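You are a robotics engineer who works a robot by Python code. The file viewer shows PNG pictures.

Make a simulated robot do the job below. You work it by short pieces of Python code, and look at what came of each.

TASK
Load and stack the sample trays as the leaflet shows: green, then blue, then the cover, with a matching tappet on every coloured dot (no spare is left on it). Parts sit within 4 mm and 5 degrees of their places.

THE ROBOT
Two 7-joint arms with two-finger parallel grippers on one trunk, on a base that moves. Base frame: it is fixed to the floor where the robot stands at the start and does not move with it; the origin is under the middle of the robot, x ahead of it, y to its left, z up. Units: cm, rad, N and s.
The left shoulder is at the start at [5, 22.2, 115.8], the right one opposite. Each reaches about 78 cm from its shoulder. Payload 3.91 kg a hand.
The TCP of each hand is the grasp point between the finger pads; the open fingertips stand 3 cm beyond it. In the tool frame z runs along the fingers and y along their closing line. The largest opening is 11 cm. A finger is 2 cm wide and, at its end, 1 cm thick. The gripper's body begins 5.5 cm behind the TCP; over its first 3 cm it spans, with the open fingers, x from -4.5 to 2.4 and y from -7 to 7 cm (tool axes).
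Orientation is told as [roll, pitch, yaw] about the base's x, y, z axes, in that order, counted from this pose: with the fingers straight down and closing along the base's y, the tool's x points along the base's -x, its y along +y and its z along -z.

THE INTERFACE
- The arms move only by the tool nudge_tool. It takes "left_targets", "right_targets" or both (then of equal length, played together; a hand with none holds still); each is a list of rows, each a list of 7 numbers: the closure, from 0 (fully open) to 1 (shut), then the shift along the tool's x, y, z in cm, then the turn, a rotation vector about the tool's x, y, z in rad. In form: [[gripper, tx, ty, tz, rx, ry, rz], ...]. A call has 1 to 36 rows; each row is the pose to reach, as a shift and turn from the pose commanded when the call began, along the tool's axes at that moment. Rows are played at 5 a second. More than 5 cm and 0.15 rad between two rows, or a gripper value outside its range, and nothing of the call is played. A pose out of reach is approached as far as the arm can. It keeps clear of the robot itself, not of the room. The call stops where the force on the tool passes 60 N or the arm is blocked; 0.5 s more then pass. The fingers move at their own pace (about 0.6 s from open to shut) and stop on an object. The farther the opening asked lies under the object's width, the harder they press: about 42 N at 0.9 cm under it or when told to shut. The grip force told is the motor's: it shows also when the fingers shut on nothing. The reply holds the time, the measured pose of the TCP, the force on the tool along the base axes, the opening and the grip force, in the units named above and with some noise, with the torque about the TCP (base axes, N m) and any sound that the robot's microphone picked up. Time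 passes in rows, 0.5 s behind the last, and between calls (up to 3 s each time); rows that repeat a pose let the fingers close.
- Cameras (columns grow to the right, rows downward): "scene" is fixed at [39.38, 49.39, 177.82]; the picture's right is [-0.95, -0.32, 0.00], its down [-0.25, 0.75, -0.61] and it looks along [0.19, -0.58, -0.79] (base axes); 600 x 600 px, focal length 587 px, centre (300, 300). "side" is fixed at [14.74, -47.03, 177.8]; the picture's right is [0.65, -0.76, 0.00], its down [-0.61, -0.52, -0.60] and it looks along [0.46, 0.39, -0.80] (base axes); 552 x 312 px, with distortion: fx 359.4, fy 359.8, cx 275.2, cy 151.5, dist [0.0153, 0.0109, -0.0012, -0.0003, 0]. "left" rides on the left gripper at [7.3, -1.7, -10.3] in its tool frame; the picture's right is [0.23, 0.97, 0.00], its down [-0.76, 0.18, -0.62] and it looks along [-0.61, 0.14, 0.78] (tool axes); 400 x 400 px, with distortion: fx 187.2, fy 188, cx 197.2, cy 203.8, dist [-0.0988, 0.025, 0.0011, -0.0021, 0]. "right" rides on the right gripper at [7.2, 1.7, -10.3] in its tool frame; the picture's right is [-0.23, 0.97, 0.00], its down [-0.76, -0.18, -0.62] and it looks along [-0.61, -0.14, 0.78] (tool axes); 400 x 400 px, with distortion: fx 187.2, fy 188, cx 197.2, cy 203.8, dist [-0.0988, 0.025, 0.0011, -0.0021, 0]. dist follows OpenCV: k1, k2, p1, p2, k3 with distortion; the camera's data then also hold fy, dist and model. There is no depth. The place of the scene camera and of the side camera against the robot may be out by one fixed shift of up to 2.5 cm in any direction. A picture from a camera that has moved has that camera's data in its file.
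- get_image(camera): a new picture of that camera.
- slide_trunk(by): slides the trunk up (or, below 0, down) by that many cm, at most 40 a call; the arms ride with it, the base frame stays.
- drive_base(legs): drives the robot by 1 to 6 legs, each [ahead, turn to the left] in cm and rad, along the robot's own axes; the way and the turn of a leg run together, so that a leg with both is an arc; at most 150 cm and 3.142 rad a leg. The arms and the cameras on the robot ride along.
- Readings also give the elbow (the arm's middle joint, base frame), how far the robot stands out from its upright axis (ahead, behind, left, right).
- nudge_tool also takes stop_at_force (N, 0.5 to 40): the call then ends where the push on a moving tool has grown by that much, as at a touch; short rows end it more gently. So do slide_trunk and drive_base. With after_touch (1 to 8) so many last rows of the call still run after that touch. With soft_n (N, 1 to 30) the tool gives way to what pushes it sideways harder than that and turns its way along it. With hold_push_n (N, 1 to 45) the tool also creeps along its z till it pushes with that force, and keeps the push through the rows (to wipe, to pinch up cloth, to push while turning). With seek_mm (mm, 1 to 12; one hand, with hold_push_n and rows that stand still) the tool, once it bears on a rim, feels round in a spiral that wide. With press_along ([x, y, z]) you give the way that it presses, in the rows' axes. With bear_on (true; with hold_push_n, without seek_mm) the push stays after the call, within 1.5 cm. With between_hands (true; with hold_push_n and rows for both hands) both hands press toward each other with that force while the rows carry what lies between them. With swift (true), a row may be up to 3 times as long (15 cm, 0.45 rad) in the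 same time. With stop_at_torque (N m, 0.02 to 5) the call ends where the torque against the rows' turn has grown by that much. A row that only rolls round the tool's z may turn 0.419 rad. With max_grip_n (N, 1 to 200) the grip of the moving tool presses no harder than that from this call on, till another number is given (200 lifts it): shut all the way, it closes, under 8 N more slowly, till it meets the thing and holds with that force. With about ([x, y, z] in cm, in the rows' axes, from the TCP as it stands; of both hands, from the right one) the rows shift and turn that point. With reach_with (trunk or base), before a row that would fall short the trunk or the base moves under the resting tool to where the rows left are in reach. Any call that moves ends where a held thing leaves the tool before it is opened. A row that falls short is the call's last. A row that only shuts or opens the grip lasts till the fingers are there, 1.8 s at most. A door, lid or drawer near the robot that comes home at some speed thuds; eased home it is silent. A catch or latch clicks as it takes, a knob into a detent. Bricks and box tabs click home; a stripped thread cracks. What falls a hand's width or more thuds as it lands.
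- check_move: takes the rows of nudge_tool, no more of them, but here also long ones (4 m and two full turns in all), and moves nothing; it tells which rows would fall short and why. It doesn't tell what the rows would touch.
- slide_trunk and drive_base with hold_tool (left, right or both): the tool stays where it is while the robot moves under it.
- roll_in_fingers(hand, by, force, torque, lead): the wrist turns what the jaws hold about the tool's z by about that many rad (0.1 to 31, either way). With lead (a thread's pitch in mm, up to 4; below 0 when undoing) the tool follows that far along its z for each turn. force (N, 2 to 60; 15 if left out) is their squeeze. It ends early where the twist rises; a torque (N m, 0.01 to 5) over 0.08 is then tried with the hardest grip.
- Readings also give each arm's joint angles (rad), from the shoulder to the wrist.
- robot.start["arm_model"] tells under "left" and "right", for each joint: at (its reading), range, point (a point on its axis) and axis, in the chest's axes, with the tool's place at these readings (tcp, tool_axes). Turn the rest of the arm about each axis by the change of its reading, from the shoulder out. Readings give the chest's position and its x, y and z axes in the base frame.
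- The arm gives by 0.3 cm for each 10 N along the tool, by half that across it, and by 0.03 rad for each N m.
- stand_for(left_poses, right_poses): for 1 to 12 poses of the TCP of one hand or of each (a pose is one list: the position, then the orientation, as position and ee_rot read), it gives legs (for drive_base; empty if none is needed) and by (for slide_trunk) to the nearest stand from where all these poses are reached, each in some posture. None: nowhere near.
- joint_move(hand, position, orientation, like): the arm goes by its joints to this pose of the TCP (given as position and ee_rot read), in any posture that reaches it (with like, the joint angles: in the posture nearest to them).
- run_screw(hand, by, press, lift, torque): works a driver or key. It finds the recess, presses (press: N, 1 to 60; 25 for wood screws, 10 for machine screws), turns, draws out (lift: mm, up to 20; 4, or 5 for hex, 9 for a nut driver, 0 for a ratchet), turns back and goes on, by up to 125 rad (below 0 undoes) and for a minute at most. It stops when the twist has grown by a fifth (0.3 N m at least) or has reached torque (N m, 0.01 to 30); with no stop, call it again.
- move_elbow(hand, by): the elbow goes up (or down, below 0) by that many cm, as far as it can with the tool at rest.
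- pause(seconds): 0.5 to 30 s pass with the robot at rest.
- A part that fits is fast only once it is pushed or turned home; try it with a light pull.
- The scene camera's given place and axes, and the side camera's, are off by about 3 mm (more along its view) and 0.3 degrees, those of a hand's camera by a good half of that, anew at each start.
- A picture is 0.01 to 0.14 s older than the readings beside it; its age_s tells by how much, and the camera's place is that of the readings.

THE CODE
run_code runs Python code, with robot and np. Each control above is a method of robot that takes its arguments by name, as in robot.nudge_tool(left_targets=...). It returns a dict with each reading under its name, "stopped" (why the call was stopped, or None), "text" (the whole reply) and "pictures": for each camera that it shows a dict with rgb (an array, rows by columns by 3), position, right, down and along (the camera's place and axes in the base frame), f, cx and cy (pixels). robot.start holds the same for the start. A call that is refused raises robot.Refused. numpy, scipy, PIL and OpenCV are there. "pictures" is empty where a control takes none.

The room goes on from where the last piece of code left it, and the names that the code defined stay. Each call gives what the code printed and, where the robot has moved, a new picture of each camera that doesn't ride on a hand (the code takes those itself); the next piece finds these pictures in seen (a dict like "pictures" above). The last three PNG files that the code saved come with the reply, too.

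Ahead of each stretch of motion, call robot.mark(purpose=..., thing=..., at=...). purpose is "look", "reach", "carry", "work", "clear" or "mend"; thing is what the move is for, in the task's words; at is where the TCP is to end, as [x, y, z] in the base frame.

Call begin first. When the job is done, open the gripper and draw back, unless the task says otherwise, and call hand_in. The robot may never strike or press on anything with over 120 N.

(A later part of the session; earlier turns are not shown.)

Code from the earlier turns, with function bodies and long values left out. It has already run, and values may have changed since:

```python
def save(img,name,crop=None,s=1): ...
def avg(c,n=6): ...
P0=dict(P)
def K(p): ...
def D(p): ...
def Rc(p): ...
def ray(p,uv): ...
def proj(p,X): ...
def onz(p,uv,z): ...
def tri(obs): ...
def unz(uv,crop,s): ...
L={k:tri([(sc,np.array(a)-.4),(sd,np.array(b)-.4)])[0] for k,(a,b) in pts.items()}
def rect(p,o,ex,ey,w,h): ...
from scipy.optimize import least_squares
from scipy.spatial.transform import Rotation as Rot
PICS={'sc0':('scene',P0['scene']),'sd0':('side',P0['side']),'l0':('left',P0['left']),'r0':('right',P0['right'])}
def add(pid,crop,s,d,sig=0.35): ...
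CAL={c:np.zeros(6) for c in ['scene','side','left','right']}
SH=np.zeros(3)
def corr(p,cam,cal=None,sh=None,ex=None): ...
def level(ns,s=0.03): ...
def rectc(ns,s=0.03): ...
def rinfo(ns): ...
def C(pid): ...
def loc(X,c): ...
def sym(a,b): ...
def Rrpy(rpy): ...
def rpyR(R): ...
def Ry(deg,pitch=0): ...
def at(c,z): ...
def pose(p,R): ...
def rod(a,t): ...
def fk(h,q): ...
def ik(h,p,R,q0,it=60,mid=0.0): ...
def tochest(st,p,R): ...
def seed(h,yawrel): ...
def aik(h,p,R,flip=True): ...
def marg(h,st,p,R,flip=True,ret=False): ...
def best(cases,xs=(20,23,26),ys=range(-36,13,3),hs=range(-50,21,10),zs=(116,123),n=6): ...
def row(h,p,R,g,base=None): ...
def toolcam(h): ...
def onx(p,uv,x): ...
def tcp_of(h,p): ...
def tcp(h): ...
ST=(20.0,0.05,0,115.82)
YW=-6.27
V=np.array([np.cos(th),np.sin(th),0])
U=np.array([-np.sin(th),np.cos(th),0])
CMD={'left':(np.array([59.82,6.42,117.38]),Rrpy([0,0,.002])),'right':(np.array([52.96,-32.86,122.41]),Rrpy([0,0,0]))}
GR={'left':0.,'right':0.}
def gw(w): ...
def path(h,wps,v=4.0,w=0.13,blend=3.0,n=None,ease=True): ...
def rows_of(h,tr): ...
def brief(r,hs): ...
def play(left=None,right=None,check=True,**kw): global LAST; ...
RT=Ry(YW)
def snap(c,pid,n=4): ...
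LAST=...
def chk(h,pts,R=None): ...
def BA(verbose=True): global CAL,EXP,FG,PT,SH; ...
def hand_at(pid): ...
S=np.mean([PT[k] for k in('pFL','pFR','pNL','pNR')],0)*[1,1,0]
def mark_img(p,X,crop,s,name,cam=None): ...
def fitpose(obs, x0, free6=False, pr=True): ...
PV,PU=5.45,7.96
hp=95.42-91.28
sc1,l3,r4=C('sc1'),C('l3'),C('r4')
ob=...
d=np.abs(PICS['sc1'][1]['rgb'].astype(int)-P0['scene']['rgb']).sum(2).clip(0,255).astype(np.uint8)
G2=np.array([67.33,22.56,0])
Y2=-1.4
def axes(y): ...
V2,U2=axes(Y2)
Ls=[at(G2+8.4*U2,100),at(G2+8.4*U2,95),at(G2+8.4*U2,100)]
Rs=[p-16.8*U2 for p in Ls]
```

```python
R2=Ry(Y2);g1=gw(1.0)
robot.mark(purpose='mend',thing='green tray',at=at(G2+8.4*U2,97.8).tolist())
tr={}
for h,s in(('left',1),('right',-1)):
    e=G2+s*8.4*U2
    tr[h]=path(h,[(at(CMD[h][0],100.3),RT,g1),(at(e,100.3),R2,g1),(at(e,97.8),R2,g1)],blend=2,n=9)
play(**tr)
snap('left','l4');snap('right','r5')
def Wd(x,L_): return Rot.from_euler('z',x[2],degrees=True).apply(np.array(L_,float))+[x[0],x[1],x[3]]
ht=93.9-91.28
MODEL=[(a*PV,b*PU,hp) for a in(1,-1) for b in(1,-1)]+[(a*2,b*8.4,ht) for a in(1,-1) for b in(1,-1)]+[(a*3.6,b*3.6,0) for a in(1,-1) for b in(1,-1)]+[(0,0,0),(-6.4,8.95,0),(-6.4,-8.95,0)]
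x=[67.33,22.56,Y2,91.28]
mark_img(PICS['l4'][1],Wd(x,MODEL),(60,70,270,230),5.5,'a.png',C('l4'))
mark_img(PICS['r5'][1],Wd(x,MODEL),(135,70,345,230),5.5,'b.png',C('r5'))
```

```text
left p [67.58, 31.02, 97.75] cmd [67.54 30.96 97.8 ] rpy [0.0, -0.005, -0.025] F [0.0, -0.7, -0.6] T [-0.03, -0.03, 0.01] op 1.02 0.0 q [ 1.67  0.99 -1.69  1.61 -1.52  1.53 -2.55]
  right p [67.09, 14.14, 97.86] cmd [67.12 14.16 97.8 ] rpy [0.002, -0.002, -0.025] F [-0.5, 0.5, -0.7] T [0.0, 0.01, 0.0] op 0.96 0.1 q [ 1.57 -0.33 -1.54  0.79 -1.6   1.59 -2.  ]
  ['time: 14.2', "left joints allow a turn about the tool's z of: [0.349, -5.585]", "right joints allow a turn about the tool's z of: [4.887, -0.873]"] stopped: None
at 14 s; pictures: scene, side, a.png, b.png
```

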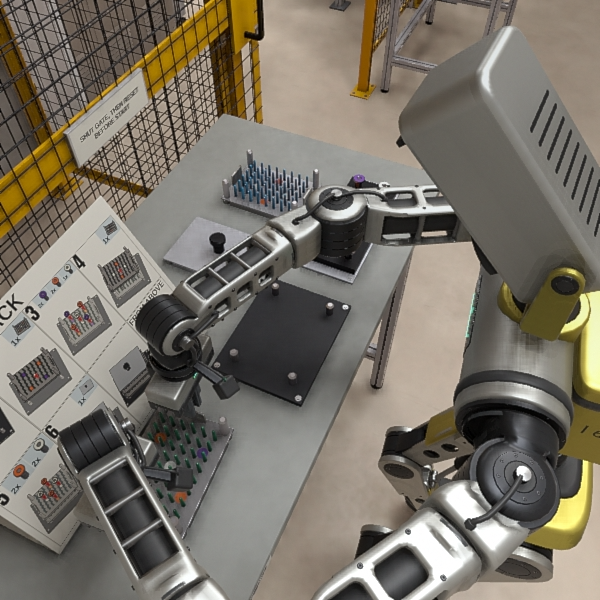

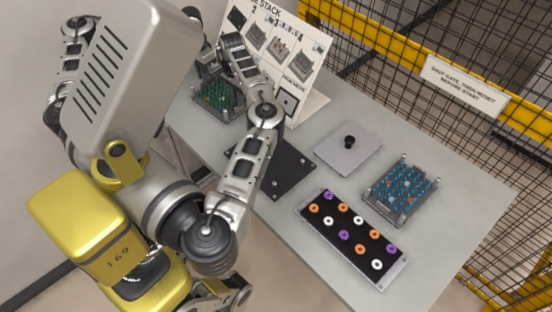

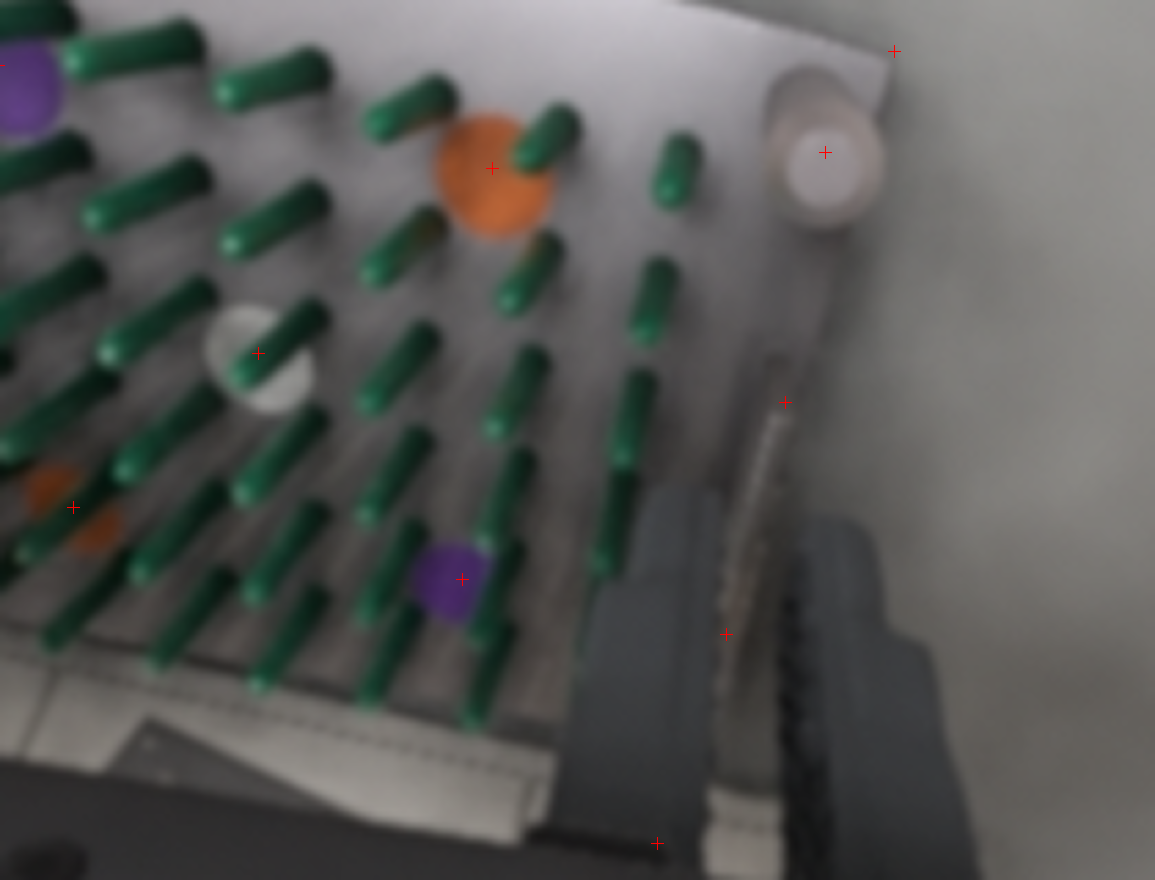

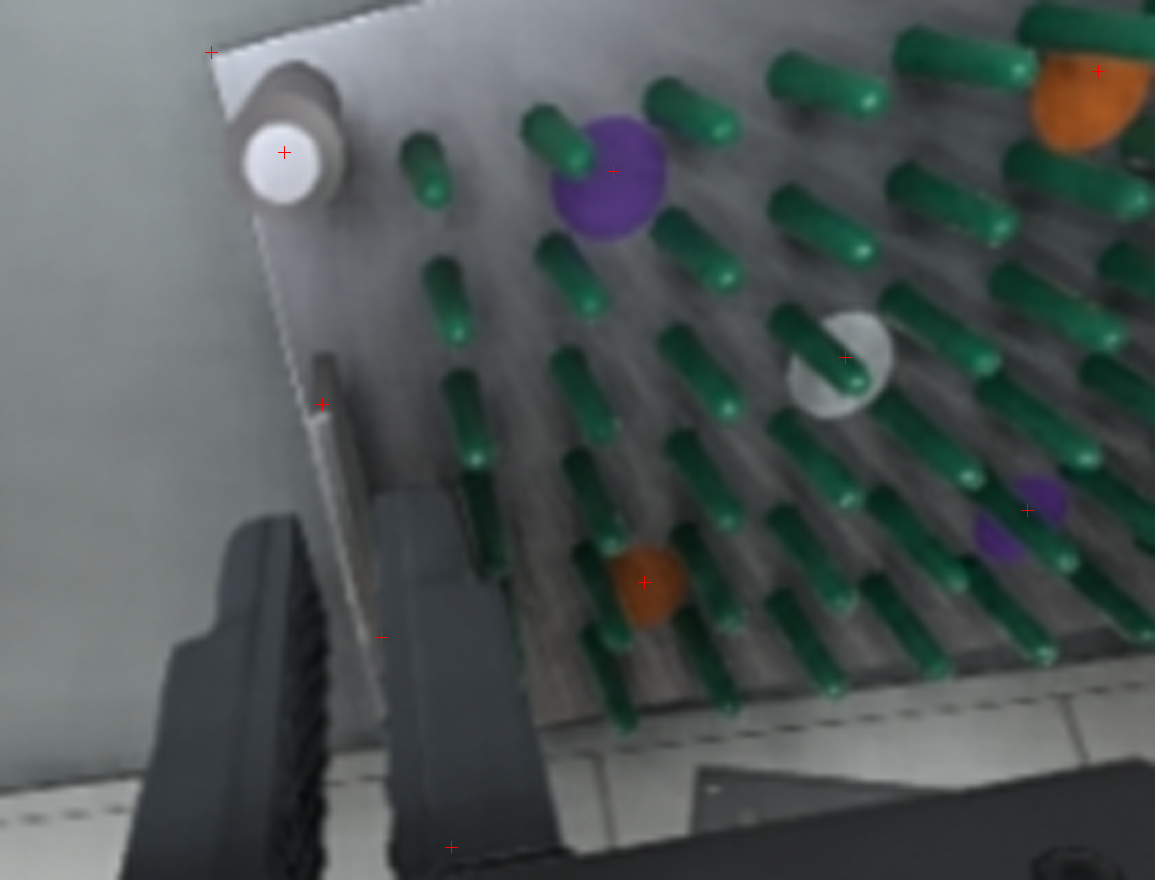

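```python
l4,r5=C('l4'),C('r5')
ul=lambda q:unz(q,(60,70),5.5);ur=lambda q:unz(q,(135,70),5.5)
obL=[(l4,(-PV,PU,hp),ul((823,166))),(l4,(-3.6,3.6,0),ul((495,177))),(l4,(0,0,0),ul((260,358))),(l4,(3.6,-3.6,0),ul((73,510))),(l4,(3.6,3.6,0),ul((458,583))),(l4,(-2,8.4,ht),ul((781,414))),(l4,(-6.4,8.95,0),ul((892,58)))]
obR=[(r5,(-PV,-PU,hp),ur((281,163))),(r5,(-3.6,-3.6,0),ur((610,178))),(r5,(0,0,0),ur((841,364))),(r5,(3.6,-3.6,0),ur((645,586))),(r5,(3.6,3.6,0),ur((1021,519))),(r5,(-2,-8.4,ht),ur((318,417))),(r5,(-6.4,-8.95,0),ur((211,55)))]
xa=fitpose(obL+obR,x);xl=fitpose(obL,x);xr=fitpose(obR,x)
for k,xx,s in(('l4',xl,1),('r5',xr,-1)):
    p,R=hand_at(k);print(k,p,'tab top centre in tool',R.T@(Wd(xx,(0,s*8.4,ht))-p),'world',Wd(xx,(0,s*8.4,ht)))
```

```text
pose [67.45 22.52 -1.56 91.27] res [[-0.6, -0.2], [-0.9, -0.1], [-0.7, 0.3], [-0.1, 0.3], [0.2, 0.2], [0.0, -0.6], [-0.4, 0.6], [0.7, -0.4], [0.3, 0.1], [0.3, -0.1], [-0.5, 0.2], [0.4, -0.5], [0.7, -1.2], [0.1, 0.8]]
pose [67.43 22.55 -1.7  91.26] res [[-0.0, -0.1], [-0.4, -0.2], [-0.4, 0.1], [0.0, -0.0], [0.4, 0.0], [0.3, -0.5], [0.1, 0.7]]
pose [67.44 22.49 -1.59 91.34] res [[0.1, -0.3], [0.0, 0.3], [0.3, 0.2], [-0.7, 0.5], [0.4, -0.2], [0.3, -1.0], [-0.4, 0.8]]
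l4 [67.64 30.95 97.75] tab top centre in tool [-0.03  0.    3.87] world [67.68 30.94 93.88]
r5 [67.13 14.11 97.87] tab top centre in tool [-0.08 -0.02  3.91] world [67.2  14.09 93.96]
at 14 s; pictures: none, as the robot has not moved
```

```python
G2=np.array([67.43,22.52,0]);Y2=-1.58;V2,U2=axes(Y2);R2=Ry(Y2)
robot.mark(purpose='reach',thing='green tray',at=at(G2+8.4*U2,95).tolist())
tr={h:path(h,[(at(G2+s*8.41*U2,95.0),R2,g1)],n=4,ease=False) for h,s in(('left',1),('right',-1))}
r=play(**tr,stop_at_force=8)
if not r['stopped']:
    r=play(left=[(CMD['left'][0],R2,1.0)]*2,right=[(CMD['right'][0],R2,1.0)]*2,check=False)
    snap('left','l5');snap('right','r6')
    x=[G2[0],G2[1],Y2,91.28]
    mark_img(PICS['l5'][1],Wd(x,MODEL),(60,70,270,230),5.5,'a.png',C('l5'))
    mark_img(PICS['r6'][1],Wd(x,MODEL),(135,70,345,230),5.5,'b.png',C('r6'))
```

```text
left p [67.77, 30.7, 95.04] cmd [67.66 30.93 95.  ] rpy [0.0, -0.005, -0.025] F [-0.8, -0.1, 1.2] T [0.02, 0.0, -0.01] op 1.02 0.0 q [ 1.61  0.98 -1.7   1.61 -1.55  1.47 -2.55]
  right p [67.35, 14.13, 95.08] cmd [67.2  14.11 95.  ] rpy [0.002, -0.002, -0.023] F [0.5, -1.0, 0.2] T [0.02, 0.01, -0.01] op 0.96 0.0 q [ 1.52 -0.33 -1.57  0.77 -1.62  1.55 -2.01]
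  ['time: 15.7', "left joints allow a turn about the tool's z of: [0.349, -5.585]", "right joints allow a turn about the tool's z of: [5.061, -0.873]"] stopped: None
  left p [67.77, 30.73, 95.04] cmd [67.66 30.93 95.  ] rpy [0.001, -0.003, -0.026] F [0.0, 1.0, 0.0] T [0.01, -0.03, -0.03] op 0.36 42.1 q [ 1.61  0.98 -1.7   1.61 -1.55  1.47 -2.55]
  right p [67.36, 14.13, 95.07] cmd [67.2  14.11 95.  ] rpy [-0.001, -0.003, -0.028] F [0.7, 0.5, -0.3] T [-0.05, -0.05, -0.11] op 0.38 42.0 q [ 1.52 -0.33 -1.57  0.77 -1.62  1.55 -2.01]
  ['time: 16.5', "left joints allow a turn about the tool's z of: [0.349, -5.585]", "right joints allow a turn about the tool's z of: [5.061, -0.873]"] stopped: None
at 17 s; pictures: scene, side, a.png, b.png
```

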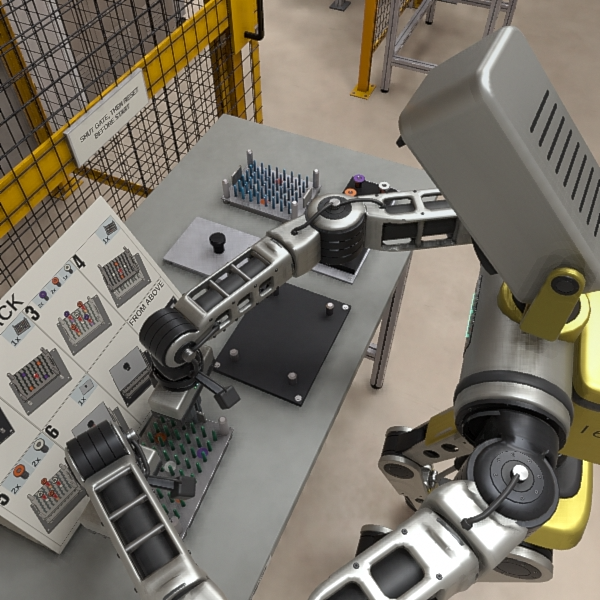

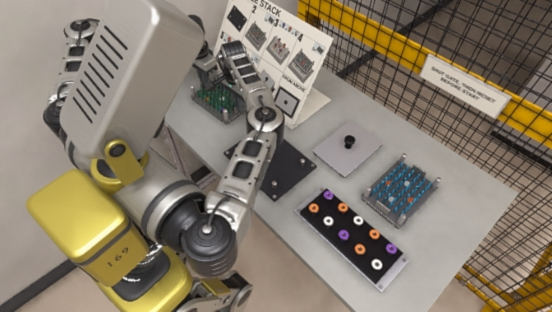

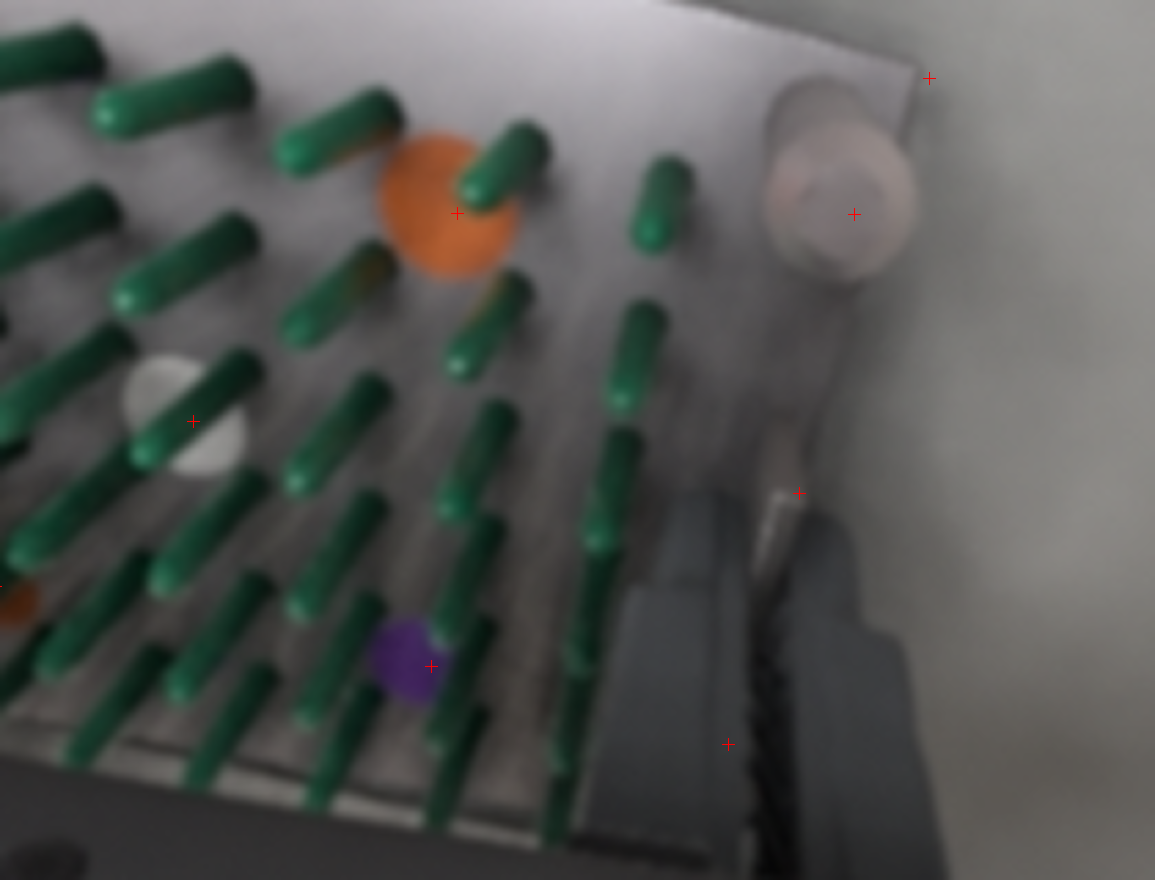

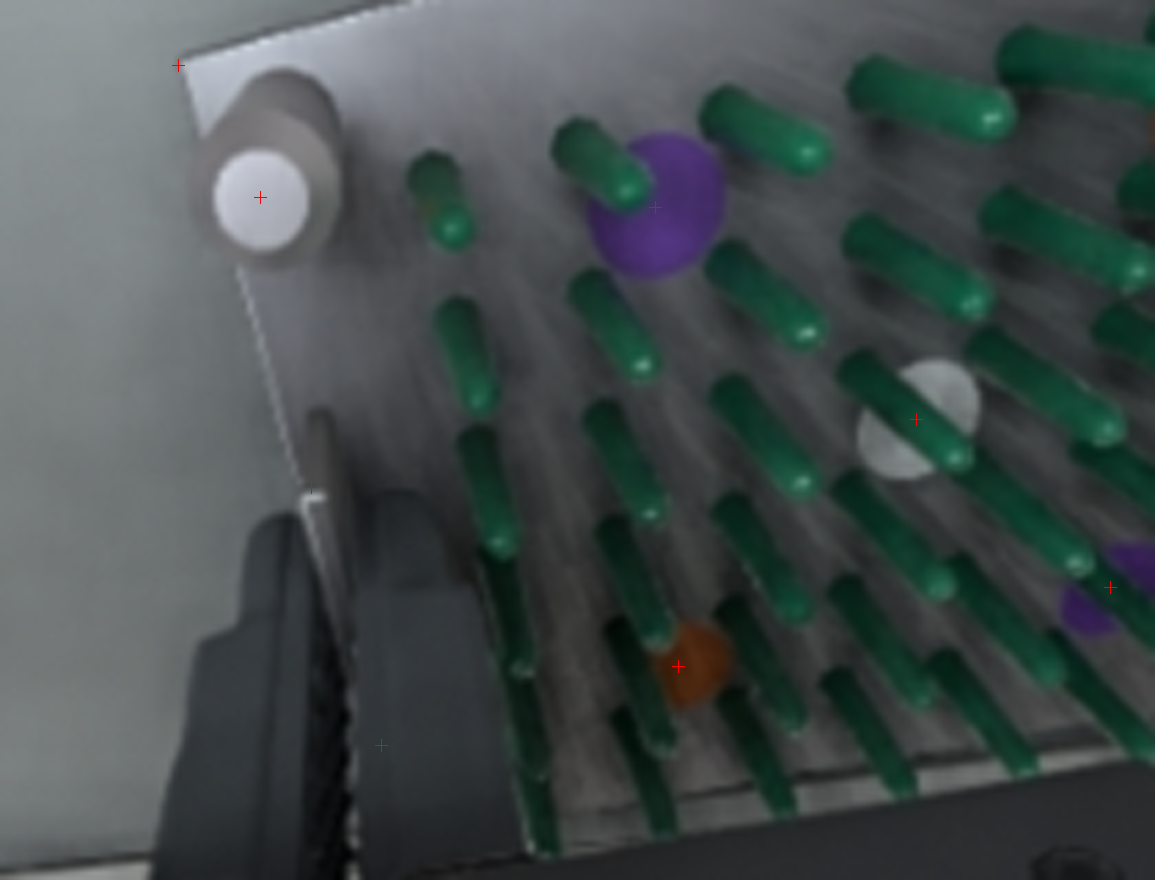

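```python
def carry2(wps,**kw):
    """rigid two-hand carry; wps: (centre xyz, yaw)"""
    c0=(CMD['left'][0]+CMD['right'][0])/2;Rr=CMD['right'][1]
    CMD['mid']=(c0,Rr);GR['mid']=1.0
    t=path('mid',[(p,Ry(y),1.0) for p,y in wps],**kw)
    return {h:[(p+R@Rr.T@(CMD[h][0]-c0),R@Rr.T@CMD[h][1],1.0) for p,R,g in t] for h in('left','right')}
print(S)
robot.mark(purpose='carry',thing='green tray',at=at(S+8.4*U,97.5).tolist())
tr=carry2([(at(G2-[0.8,0,0],101),Y2),(at(S,101),YW),(at(S,98.9),YW)],v=2.6,blend=2.5)
tr={h:t+[t[-1]] for h,t in tr.items()}
r=play(**tr)
snap('left','l6');snap('right','r7');snap('scene','sc2')
save(PICS['l6'][1],'a.png',(0,20,400,240),3.5);save(PICS['r7'][1],'b.png',(0,20,400,240),3.5);save(PICS['sc2'][1],'c.png',(190,250,370,420),6)
```

```text
[59.21 -5.76  0.  ]
  left p [60.35, 2.51, 98.88] cmd [60.13  2.6  98.9 ] rpy [-0.001, 0.003, -0.114] F [-0.6, 1.0, -2.3] T [-0.09, 0.02, 0.01] op 0.36 41.9 q [ 1.72  0.35 -1.67  1.76 -1.44  1.5  -1.86]
  right p [58.14, -14.11, 98.89] cmd [ 58.29 -14.12  98.9 ] rpy [-0.002, 0.002, -0.113] F [0.6, -2.4, -3.2] T [-0.08, 0.0, -0.16] op 0.38 41.7 q [ 1.54  0.75 -1.46  2.03 -1.55  1.66 -1.75]
  ['time: 20.4', "left joints allow a turn about the tool's z of: [1.047, -5.411]", "right joints allow a turn about the tool's z of: [4.712, -1.222]"] stopped: None
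at 20 s; pictures: scene, side, a.png, b.png, c.png
```

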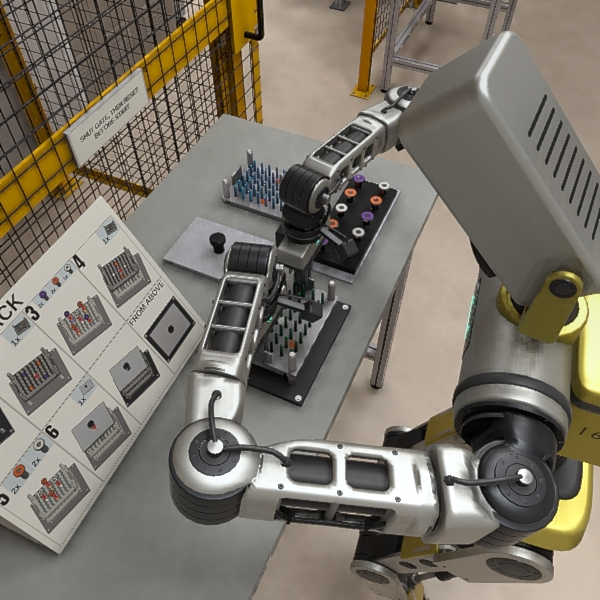

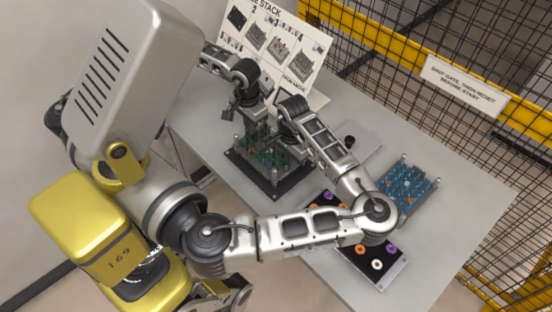

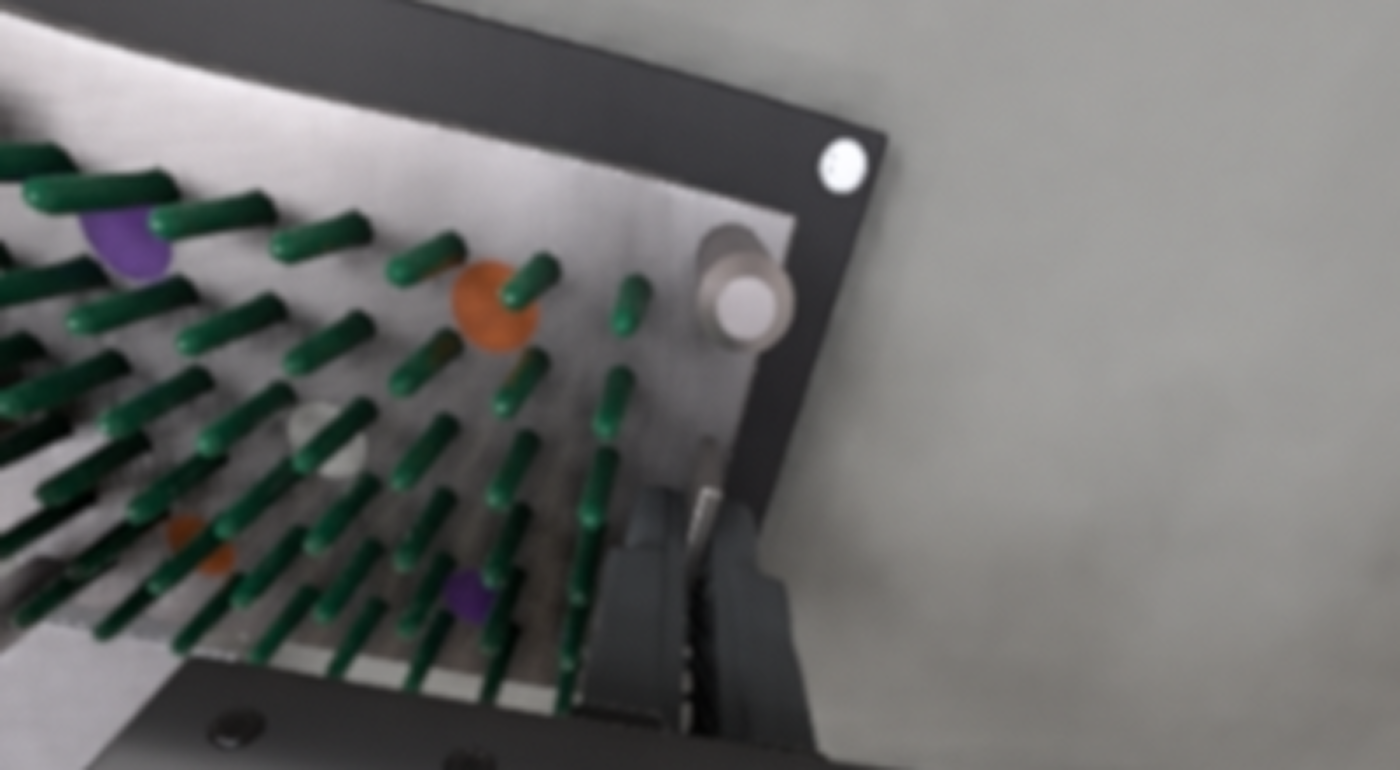

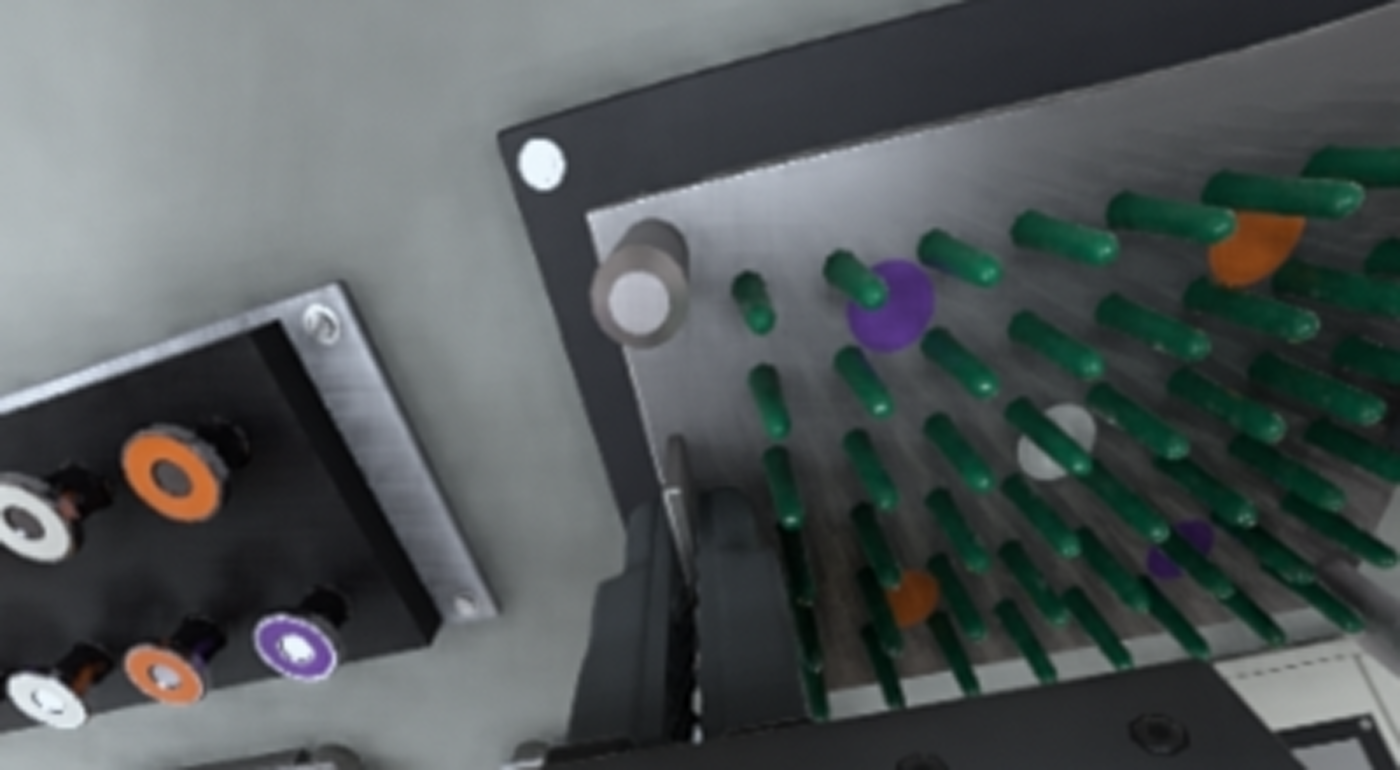

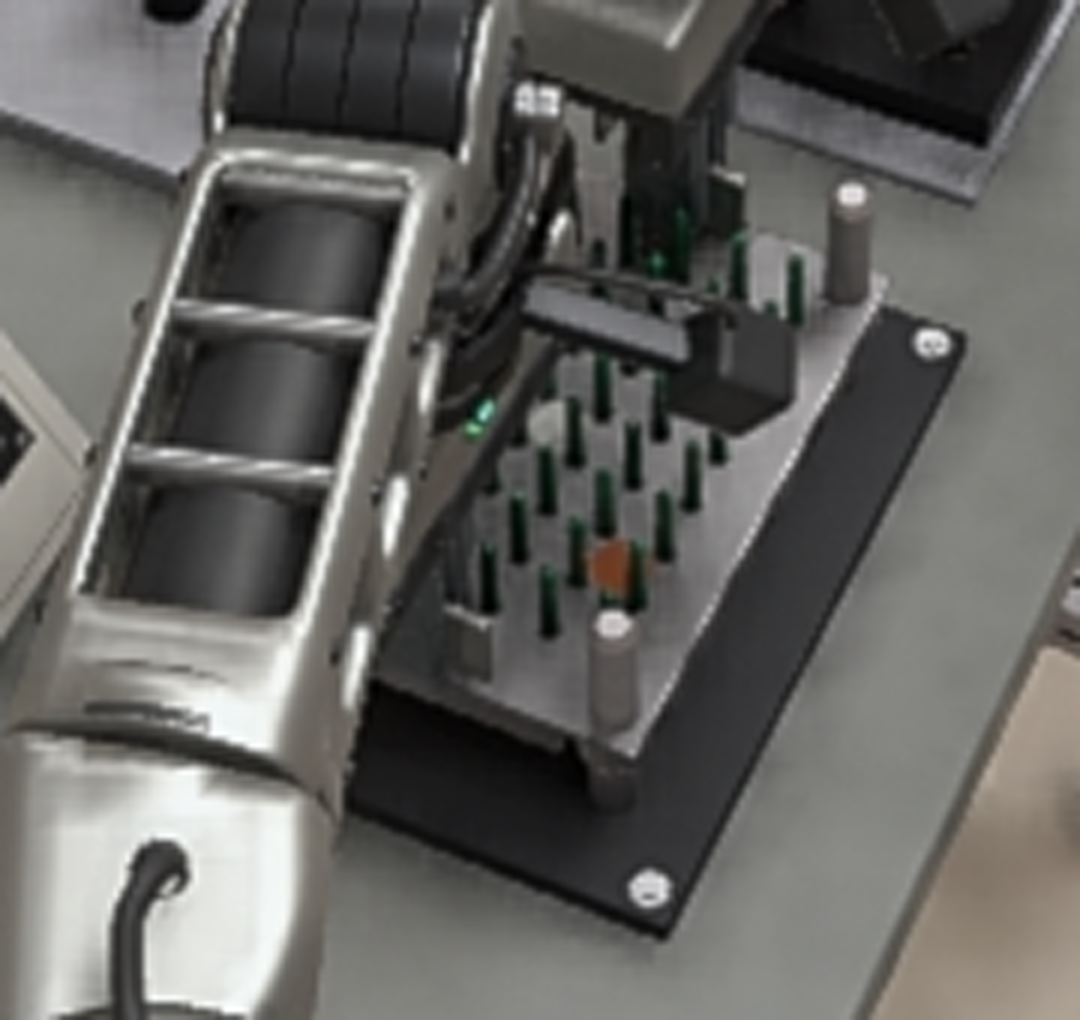

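```python
l6,r7,sc2=C('l6'),C('r7'),C('sc2')
u=lambda q:unz(q,(0,20),3.5)
obL=[(l6,(-PV,PU,hp),u((745,308))),(l6,(-3.6,3.6,0),u((495,306))),(l6,(0,0,0),u((328,440))),(l6,(3.6,-3.6,0),u((202,546))),(l6,(-2,8.4,ht),u((710,491))),(l6,(-6.4,8.95,0),u((796,217)))]
obR=[(r7,(-PV,-PU,hp),u((638,302))),(r7,(-3.6,-3.6,0),u((891,305))),(r7,(0,0,0),u((1057,442))),(r7,(3.6,3.6,0),u((1179,550))),(r7,(-2,-8.4,ht),u((672,491))),(r7,(-6.4,-8.95,0),u((586,213)))]
x0=[S[0],S[1],YW,95.18]
xl=fitpose(obL,x0);xr=fitpose(obR,x0)
sl=onz(l6,[u((843,166))],PT['sNL'][2])[0]-PT['sNL'];sr=onz(r7,[u((541,164))],PT['sNR'][2])[0]-PT['sNR']
print('screw offsets',sl,sr)
print('NL post - pin',Wd(xl,(-PV,PU,0))-sl-PT['pNL'],'NR',Wd(xr,(-PV,-PU,0))-sr-PT['pNR'])
us=lambda q:unz(q,(190,250),6)
print('scene',onz(sc2,[us((614,626)),us((851,194))],95.42+3.9)-[PT['pNL'],PT['pNR']],onz(sc2,[us((649,888)),us((931,342))],PT['sNL'][2])-[PT['sNL'],PT['sNR']])
print('rack',onz(r7,[u((172,476)),u((295,648)),u((165,676))],94.35),PT['N0'],PT['F0'],PT['F1'])
```

```text
pose [59.18 -5.83 -6.65 95.17] res [[0.2, -0.7], [-0.1, 0.5], [-0.4, 0.3], [-0.5, 0.2], [0.7, -1.4], [-0.3, 1.5]]
pose [59.05 -5.78 -6.51 95.21] res [[-0.2, -0.5], [-0.2, 0.7], [0.2, 0.4], [0.8, 0.2], [-0.4, -1.5], [0.1, 1.1]]
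screw offsets [ 0.01 -0.07  0.  ] [-0.13 -0.04  0.  ]
NL post - pin [0.02 0.03 2.01] NR [-0.06  0.05  2.06]
scene [[ 0.03 -0.08  6.16]
 [ 0.03 -0.15  6.17]] [[ 0.01  0.01  0.  ]
 [-0.    0.03  0.01]]
rack [[ 52.95 -26.15  94.35]
 [ 58.54 -26.86  94.35]
 [ 57.99 -31.79  94.35]] [ 53.14 -26.15  94.35] [ 58.7  -26.77  94.36] [ 58.16 -31.75  94.35]
at 20 s; pictures: none, as the robot has not moved
```

```python
robot.mark(purpose='carry',thing='green tray',at=at(S+8.4*U,97.5).tolist())
tr=carry2([(at(S+[0.02,0.02,0],96.9),YW)],n=9,ease=False)
r=play(**tr,stop_at_force=6)
snap('left','l7');snap('right','r8');snap('scene','sc3')
save(PICS['sc3'][1],'c.png',(190,250,370,420),6)
```

```text
left p [60.32, 2.61, 97.45] cmd [60.32  2.61 97.45] rpy [-0.001, 0.001, -0.111] F [-0.9, 1.3, 1.4] T [-0.04, -0.02, -0.01] op 0.36 42.0 q [ 1.7   0.35 -1.69  1.76 -1.47  1.48 -1.85]
  right p [58.5, -14.03, 97.38] cmd [ 58.5  -14.03  97.38] rpy [0.0, -0.002, -0.108] F [1.7, 0.7, -3.1] T [-0.02, -0.11, -0.14] op 0.38 41.5 q [ 1.51  0.75 -1.48  2.03 -1.58  1.64 -1.75]
  ['time: 22.8', "left joints allow a turn about the tool's z of: [1.047, -4.887]", "right joints allow a turn about the tool's z of: [4.712, -1.222]", "stopped in row 9 (left hand): the force on the tool changed by as much as was asked; the commanded pose now lies on the row's line, as far along as the tool got"] stopped: stopped in row 9 (left hand): the force on the tool changed by as much as was asked; the commanded pose now lies on the row's line, as far along as the tool got
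at 23 s; pictures: scene, side, c.png
```

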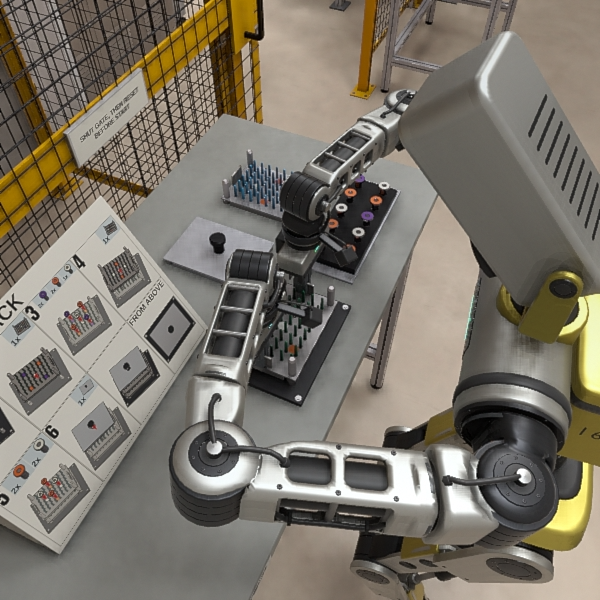

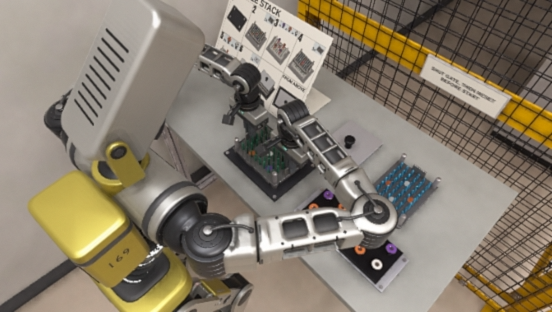

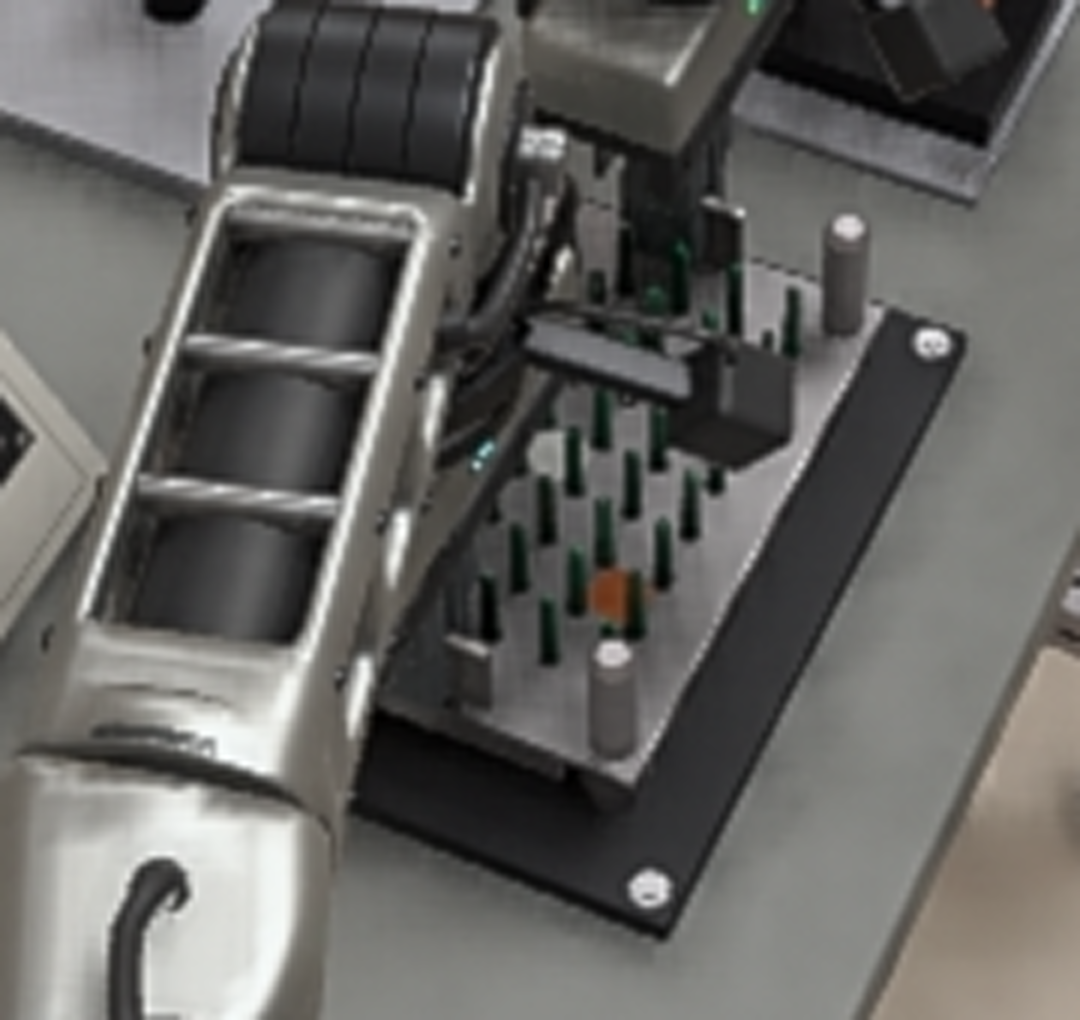

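```python
add('r7',(0,20),3.5,{'N0':(172,476),'F0':(295,648),'F1':(165,676),'F2':(47,698),'sNR':(541,164)},0.5)
add('l6',(0,20),3.5,{'sNL':(843,166)},0.5)
im=PICS['r8'][1]['rgb'].astype(float)
save((255*(im/255)**0.55).astype(np.uint8),'a.png',(0,110,140,240),8)
im=P0['scene']['rgb'].astype(float)
save((255*(im/255)**0.55).astype(np.uint8),'b.png',(295,205,385,290),12)
```

```text
at 23 s; pictures: a.png, b.png
```

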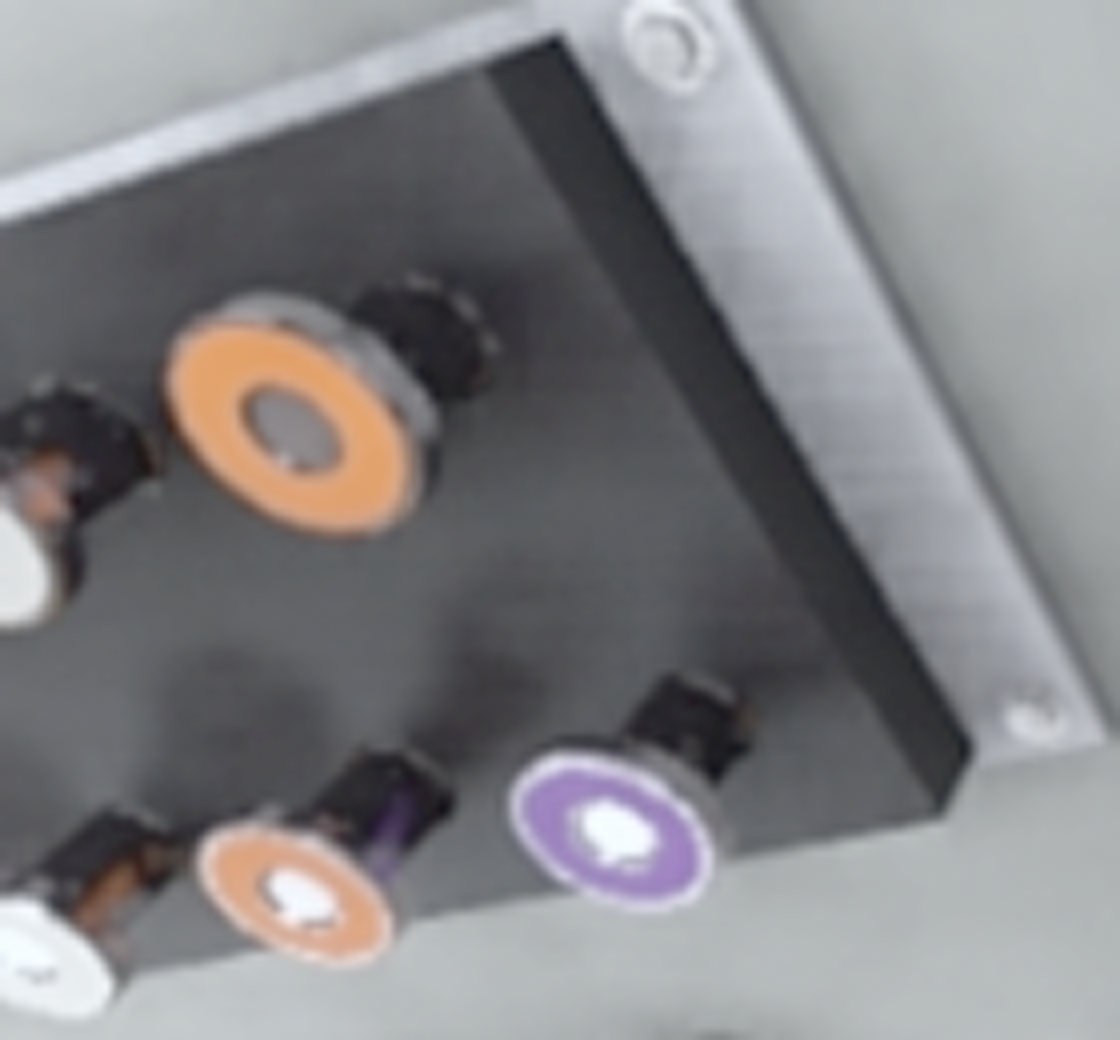

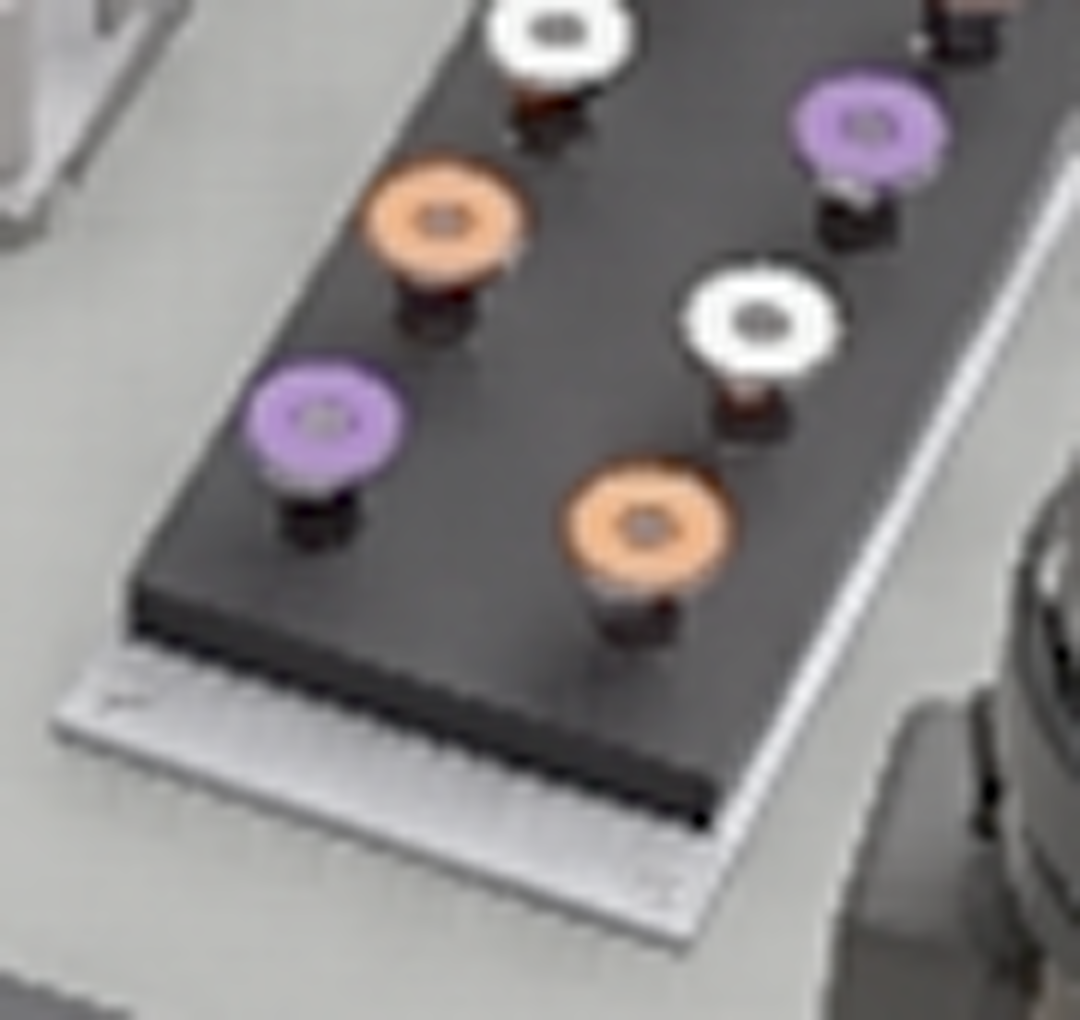

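```python
add('r8',(0,110),8,{'N0':(291,428),'F0':(613,830),'F1':(296,892),'rkNt':(478,68),'rkNb':(557,36),'rkFt':(942,816),'rkFb':(973,752)},0.5)
add('sc0',(295,205),12,{'rkNt':(720,783),'rkNb':(713,832),'rkFt':(130,585),'rkFb':(127,635)},0.4)
BA(False)
for k in ['rkNt','rkNb','rkFt','rkFb']+['N%d'%i for i in range(5)]+['F%d'%i for i in range(5)]+['knob']: print(k,PT[k])
for ns in (['b1','b2','b3','b4'],['pFL','pFR','pNR','pNL']): rinfo(ns)
r8=C('r8');u=lambda q:unz(q,(0,110),8)
X=onz(r8,[u(q) for q in[(166,372),(235,316),(380,385),(420,480),(350,537),(220,478)]],PT['N0'][2]);print(np.linalg.norm(X-PT['N0'],axis=1))
for dz in(.3,.4,.5,.6): print(dz,np.linalg.norm((onz(r8,[u(q) for q in[(262,290),(375,335),(438,420)]],PT['N0'][2]-dz)-PT['N0'])[:,:2],axis=1))
print('stem base',np.linalg.norm((onz(r8,[u(q) for q in[(415,280),(470,305),(492,360)]],PT['rkNt'][2])-PT['N0'])[:,:2],axis=1))
print(CAL)
```

```text
rkNt [ 51.05 -23.88  91.46]
rkNb [ 51.09 -23.49  90.57]
rkFt [ 61.06 -24.3   92.36]
rkFb [ 61.16 -24.46  90.83]
N0 [ 53.09 -26.17  94.34]
N1 [ 52.55 -31.16  94.34]
N2 [ 52.   -36.13  94.34]
N3 [ 51.45 -41.12  94.33]
N4 [ 50.9  -46.06  94.33]
F0 [ 58.65 -26.79  94.35]
F1 [ 58.1  -31.77  94.34]
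F2 [ 57.54 -36.75  94.34]
F3 [ 57.01 -41.76  94.33]
F4 [ 56.43 -46.69  94.33]
knob [ 77.75 -20.75  94.72]
['b1', 'b2', 'b3', 'b4'] c [ 73.93 -40.35  95.39] sides 10.91 15.90 ang -96.39 173.62
['pFL', 'pFR', 'pNR', 'pNL'] c [59.18 -5.78 93.12] sides 15.92 10.89 ang -96.29 173.71
[1.19 1.18 1.27 1.29 1.3  1.25]
0.3 [1.33 1.4  1.38]
0.4 [1.28 1.31 1.3 ]
0.5 [1.24 1.21 1.22]
0.6 [1.21 1.12 1.15]
stem base [0.52 0.25 0.62]
{'scene': array([-0.1 ,  0.17,  0.33, -0.  , -0.  , -0.  ]), 'side': array([-0.03,  0.01, -0.58,  0.  , -0.  , -0.  ]), 'left': array([ 0.05,  0.02,  0.04,  0.01, -0.  , -0.  ]), 'right': array([-0.13,  0.05,  0.27,  0.  , -0.  , -0.  ])}
at 23 s; pictures: none, as the robot has not moved
```

```python
CMD['left']=(at(S+8.41*U,97.42),RT);CMD['right']=(at(S-8.41*U,97.42),RT)
RP=Ry(-15)
seq=[]
DOT={'FL':(3.6,3.6),'NR':(-3.6,-3.6),'NL':(-3.6,3.6),'FR':(3.6,-3.6),'C':(0,0)}
PLAN=[('F0','FL'),('N2','NR'),('N0','NL'),('F1','FR'),('N1','C')]
for a,b in PLAN:
    print(a,b,marg('right',ST,at(PT[a],96.6),RP,ret=True),marg('right',ST,at(S+DOT[b][0]*V+DOT[b][1]*U,100),RP))
g1=gw(1.0);g4=gw(4.0)
robot.mark(purpose='clear',thing='green tray',at=at(CMD['left'][0],101).tolist())
play(left=[(CMD['left'][0],RT,g1)],right=[(CMD['right'][0],RT,g1)],check=False)
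```

```text
F0 FL (np.float64(0.46910563234562197), array([ 1.96,  1.09, -2.05,  2.04, -1.47,  1.38, -1.98]), array([ 19., -48.,   5.])) 0.6360985149315792
N2 NR (np.float64(0.32337583387593716), array([ 0.53,  1.52, -0.52,  2.19, -1.6 ,  1.61, -2.23]), array([  8., -52.,  -1.])) 0.435391237490526
N0 NL (np.float64(0.24392499706243997), array([ 2.08,  1.19, -2.15,  2.27, -1.49,  1.38, -1.86]), array([ 17., -49.,   5.])) 0.6102095289383129
F1 FR (np.float64(0.4898072939807814), array([ 1.8 ,  1.26, -1.84,  2.02, -1.53,  1.49, -2.13]), array([ 16., -50.,   2.])) 0.6471172306340032
N1 C (np.float64(0.26760278956551353), array([ 1.96,  1.39, -1.99,  2.25, -1.55,  1.5 , -2.04]), array([ 12., -51.,   2.])) 0.646581414144954
  left p [60.24, 2.55, 97.47] cmd [60.13  2.6  97.42] rpy [-0.001, 0.001, -0.111] F [1.0, -0.5, -0.4] T [0.02, 0.0, 0.0] op 0.93 0.1 q [ 1.7   0.35 -1.69  1.76 -1.47  1.48 -1.85]
  right p [58.28, -14.1, 97.45] cmd [ 58.29 -14.12  97.42] rpy [0.0, -0.002, -0.108] F [0.4, 0.2, -0.3] T [0.04, 0.01, 0.0] op 0.93 0.1 q [ 1.51  0.75 -1.48  2.04 -1.58  1.64 -1.75]
  ['time: 23.5', "left joints allow a turn about the tool's z of: [1.047, -4.887]", "right joints allow a turn about the tool's z of: [4.712, -1.222]"] stopped: None
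at 24 s; pictures: scene, side
```

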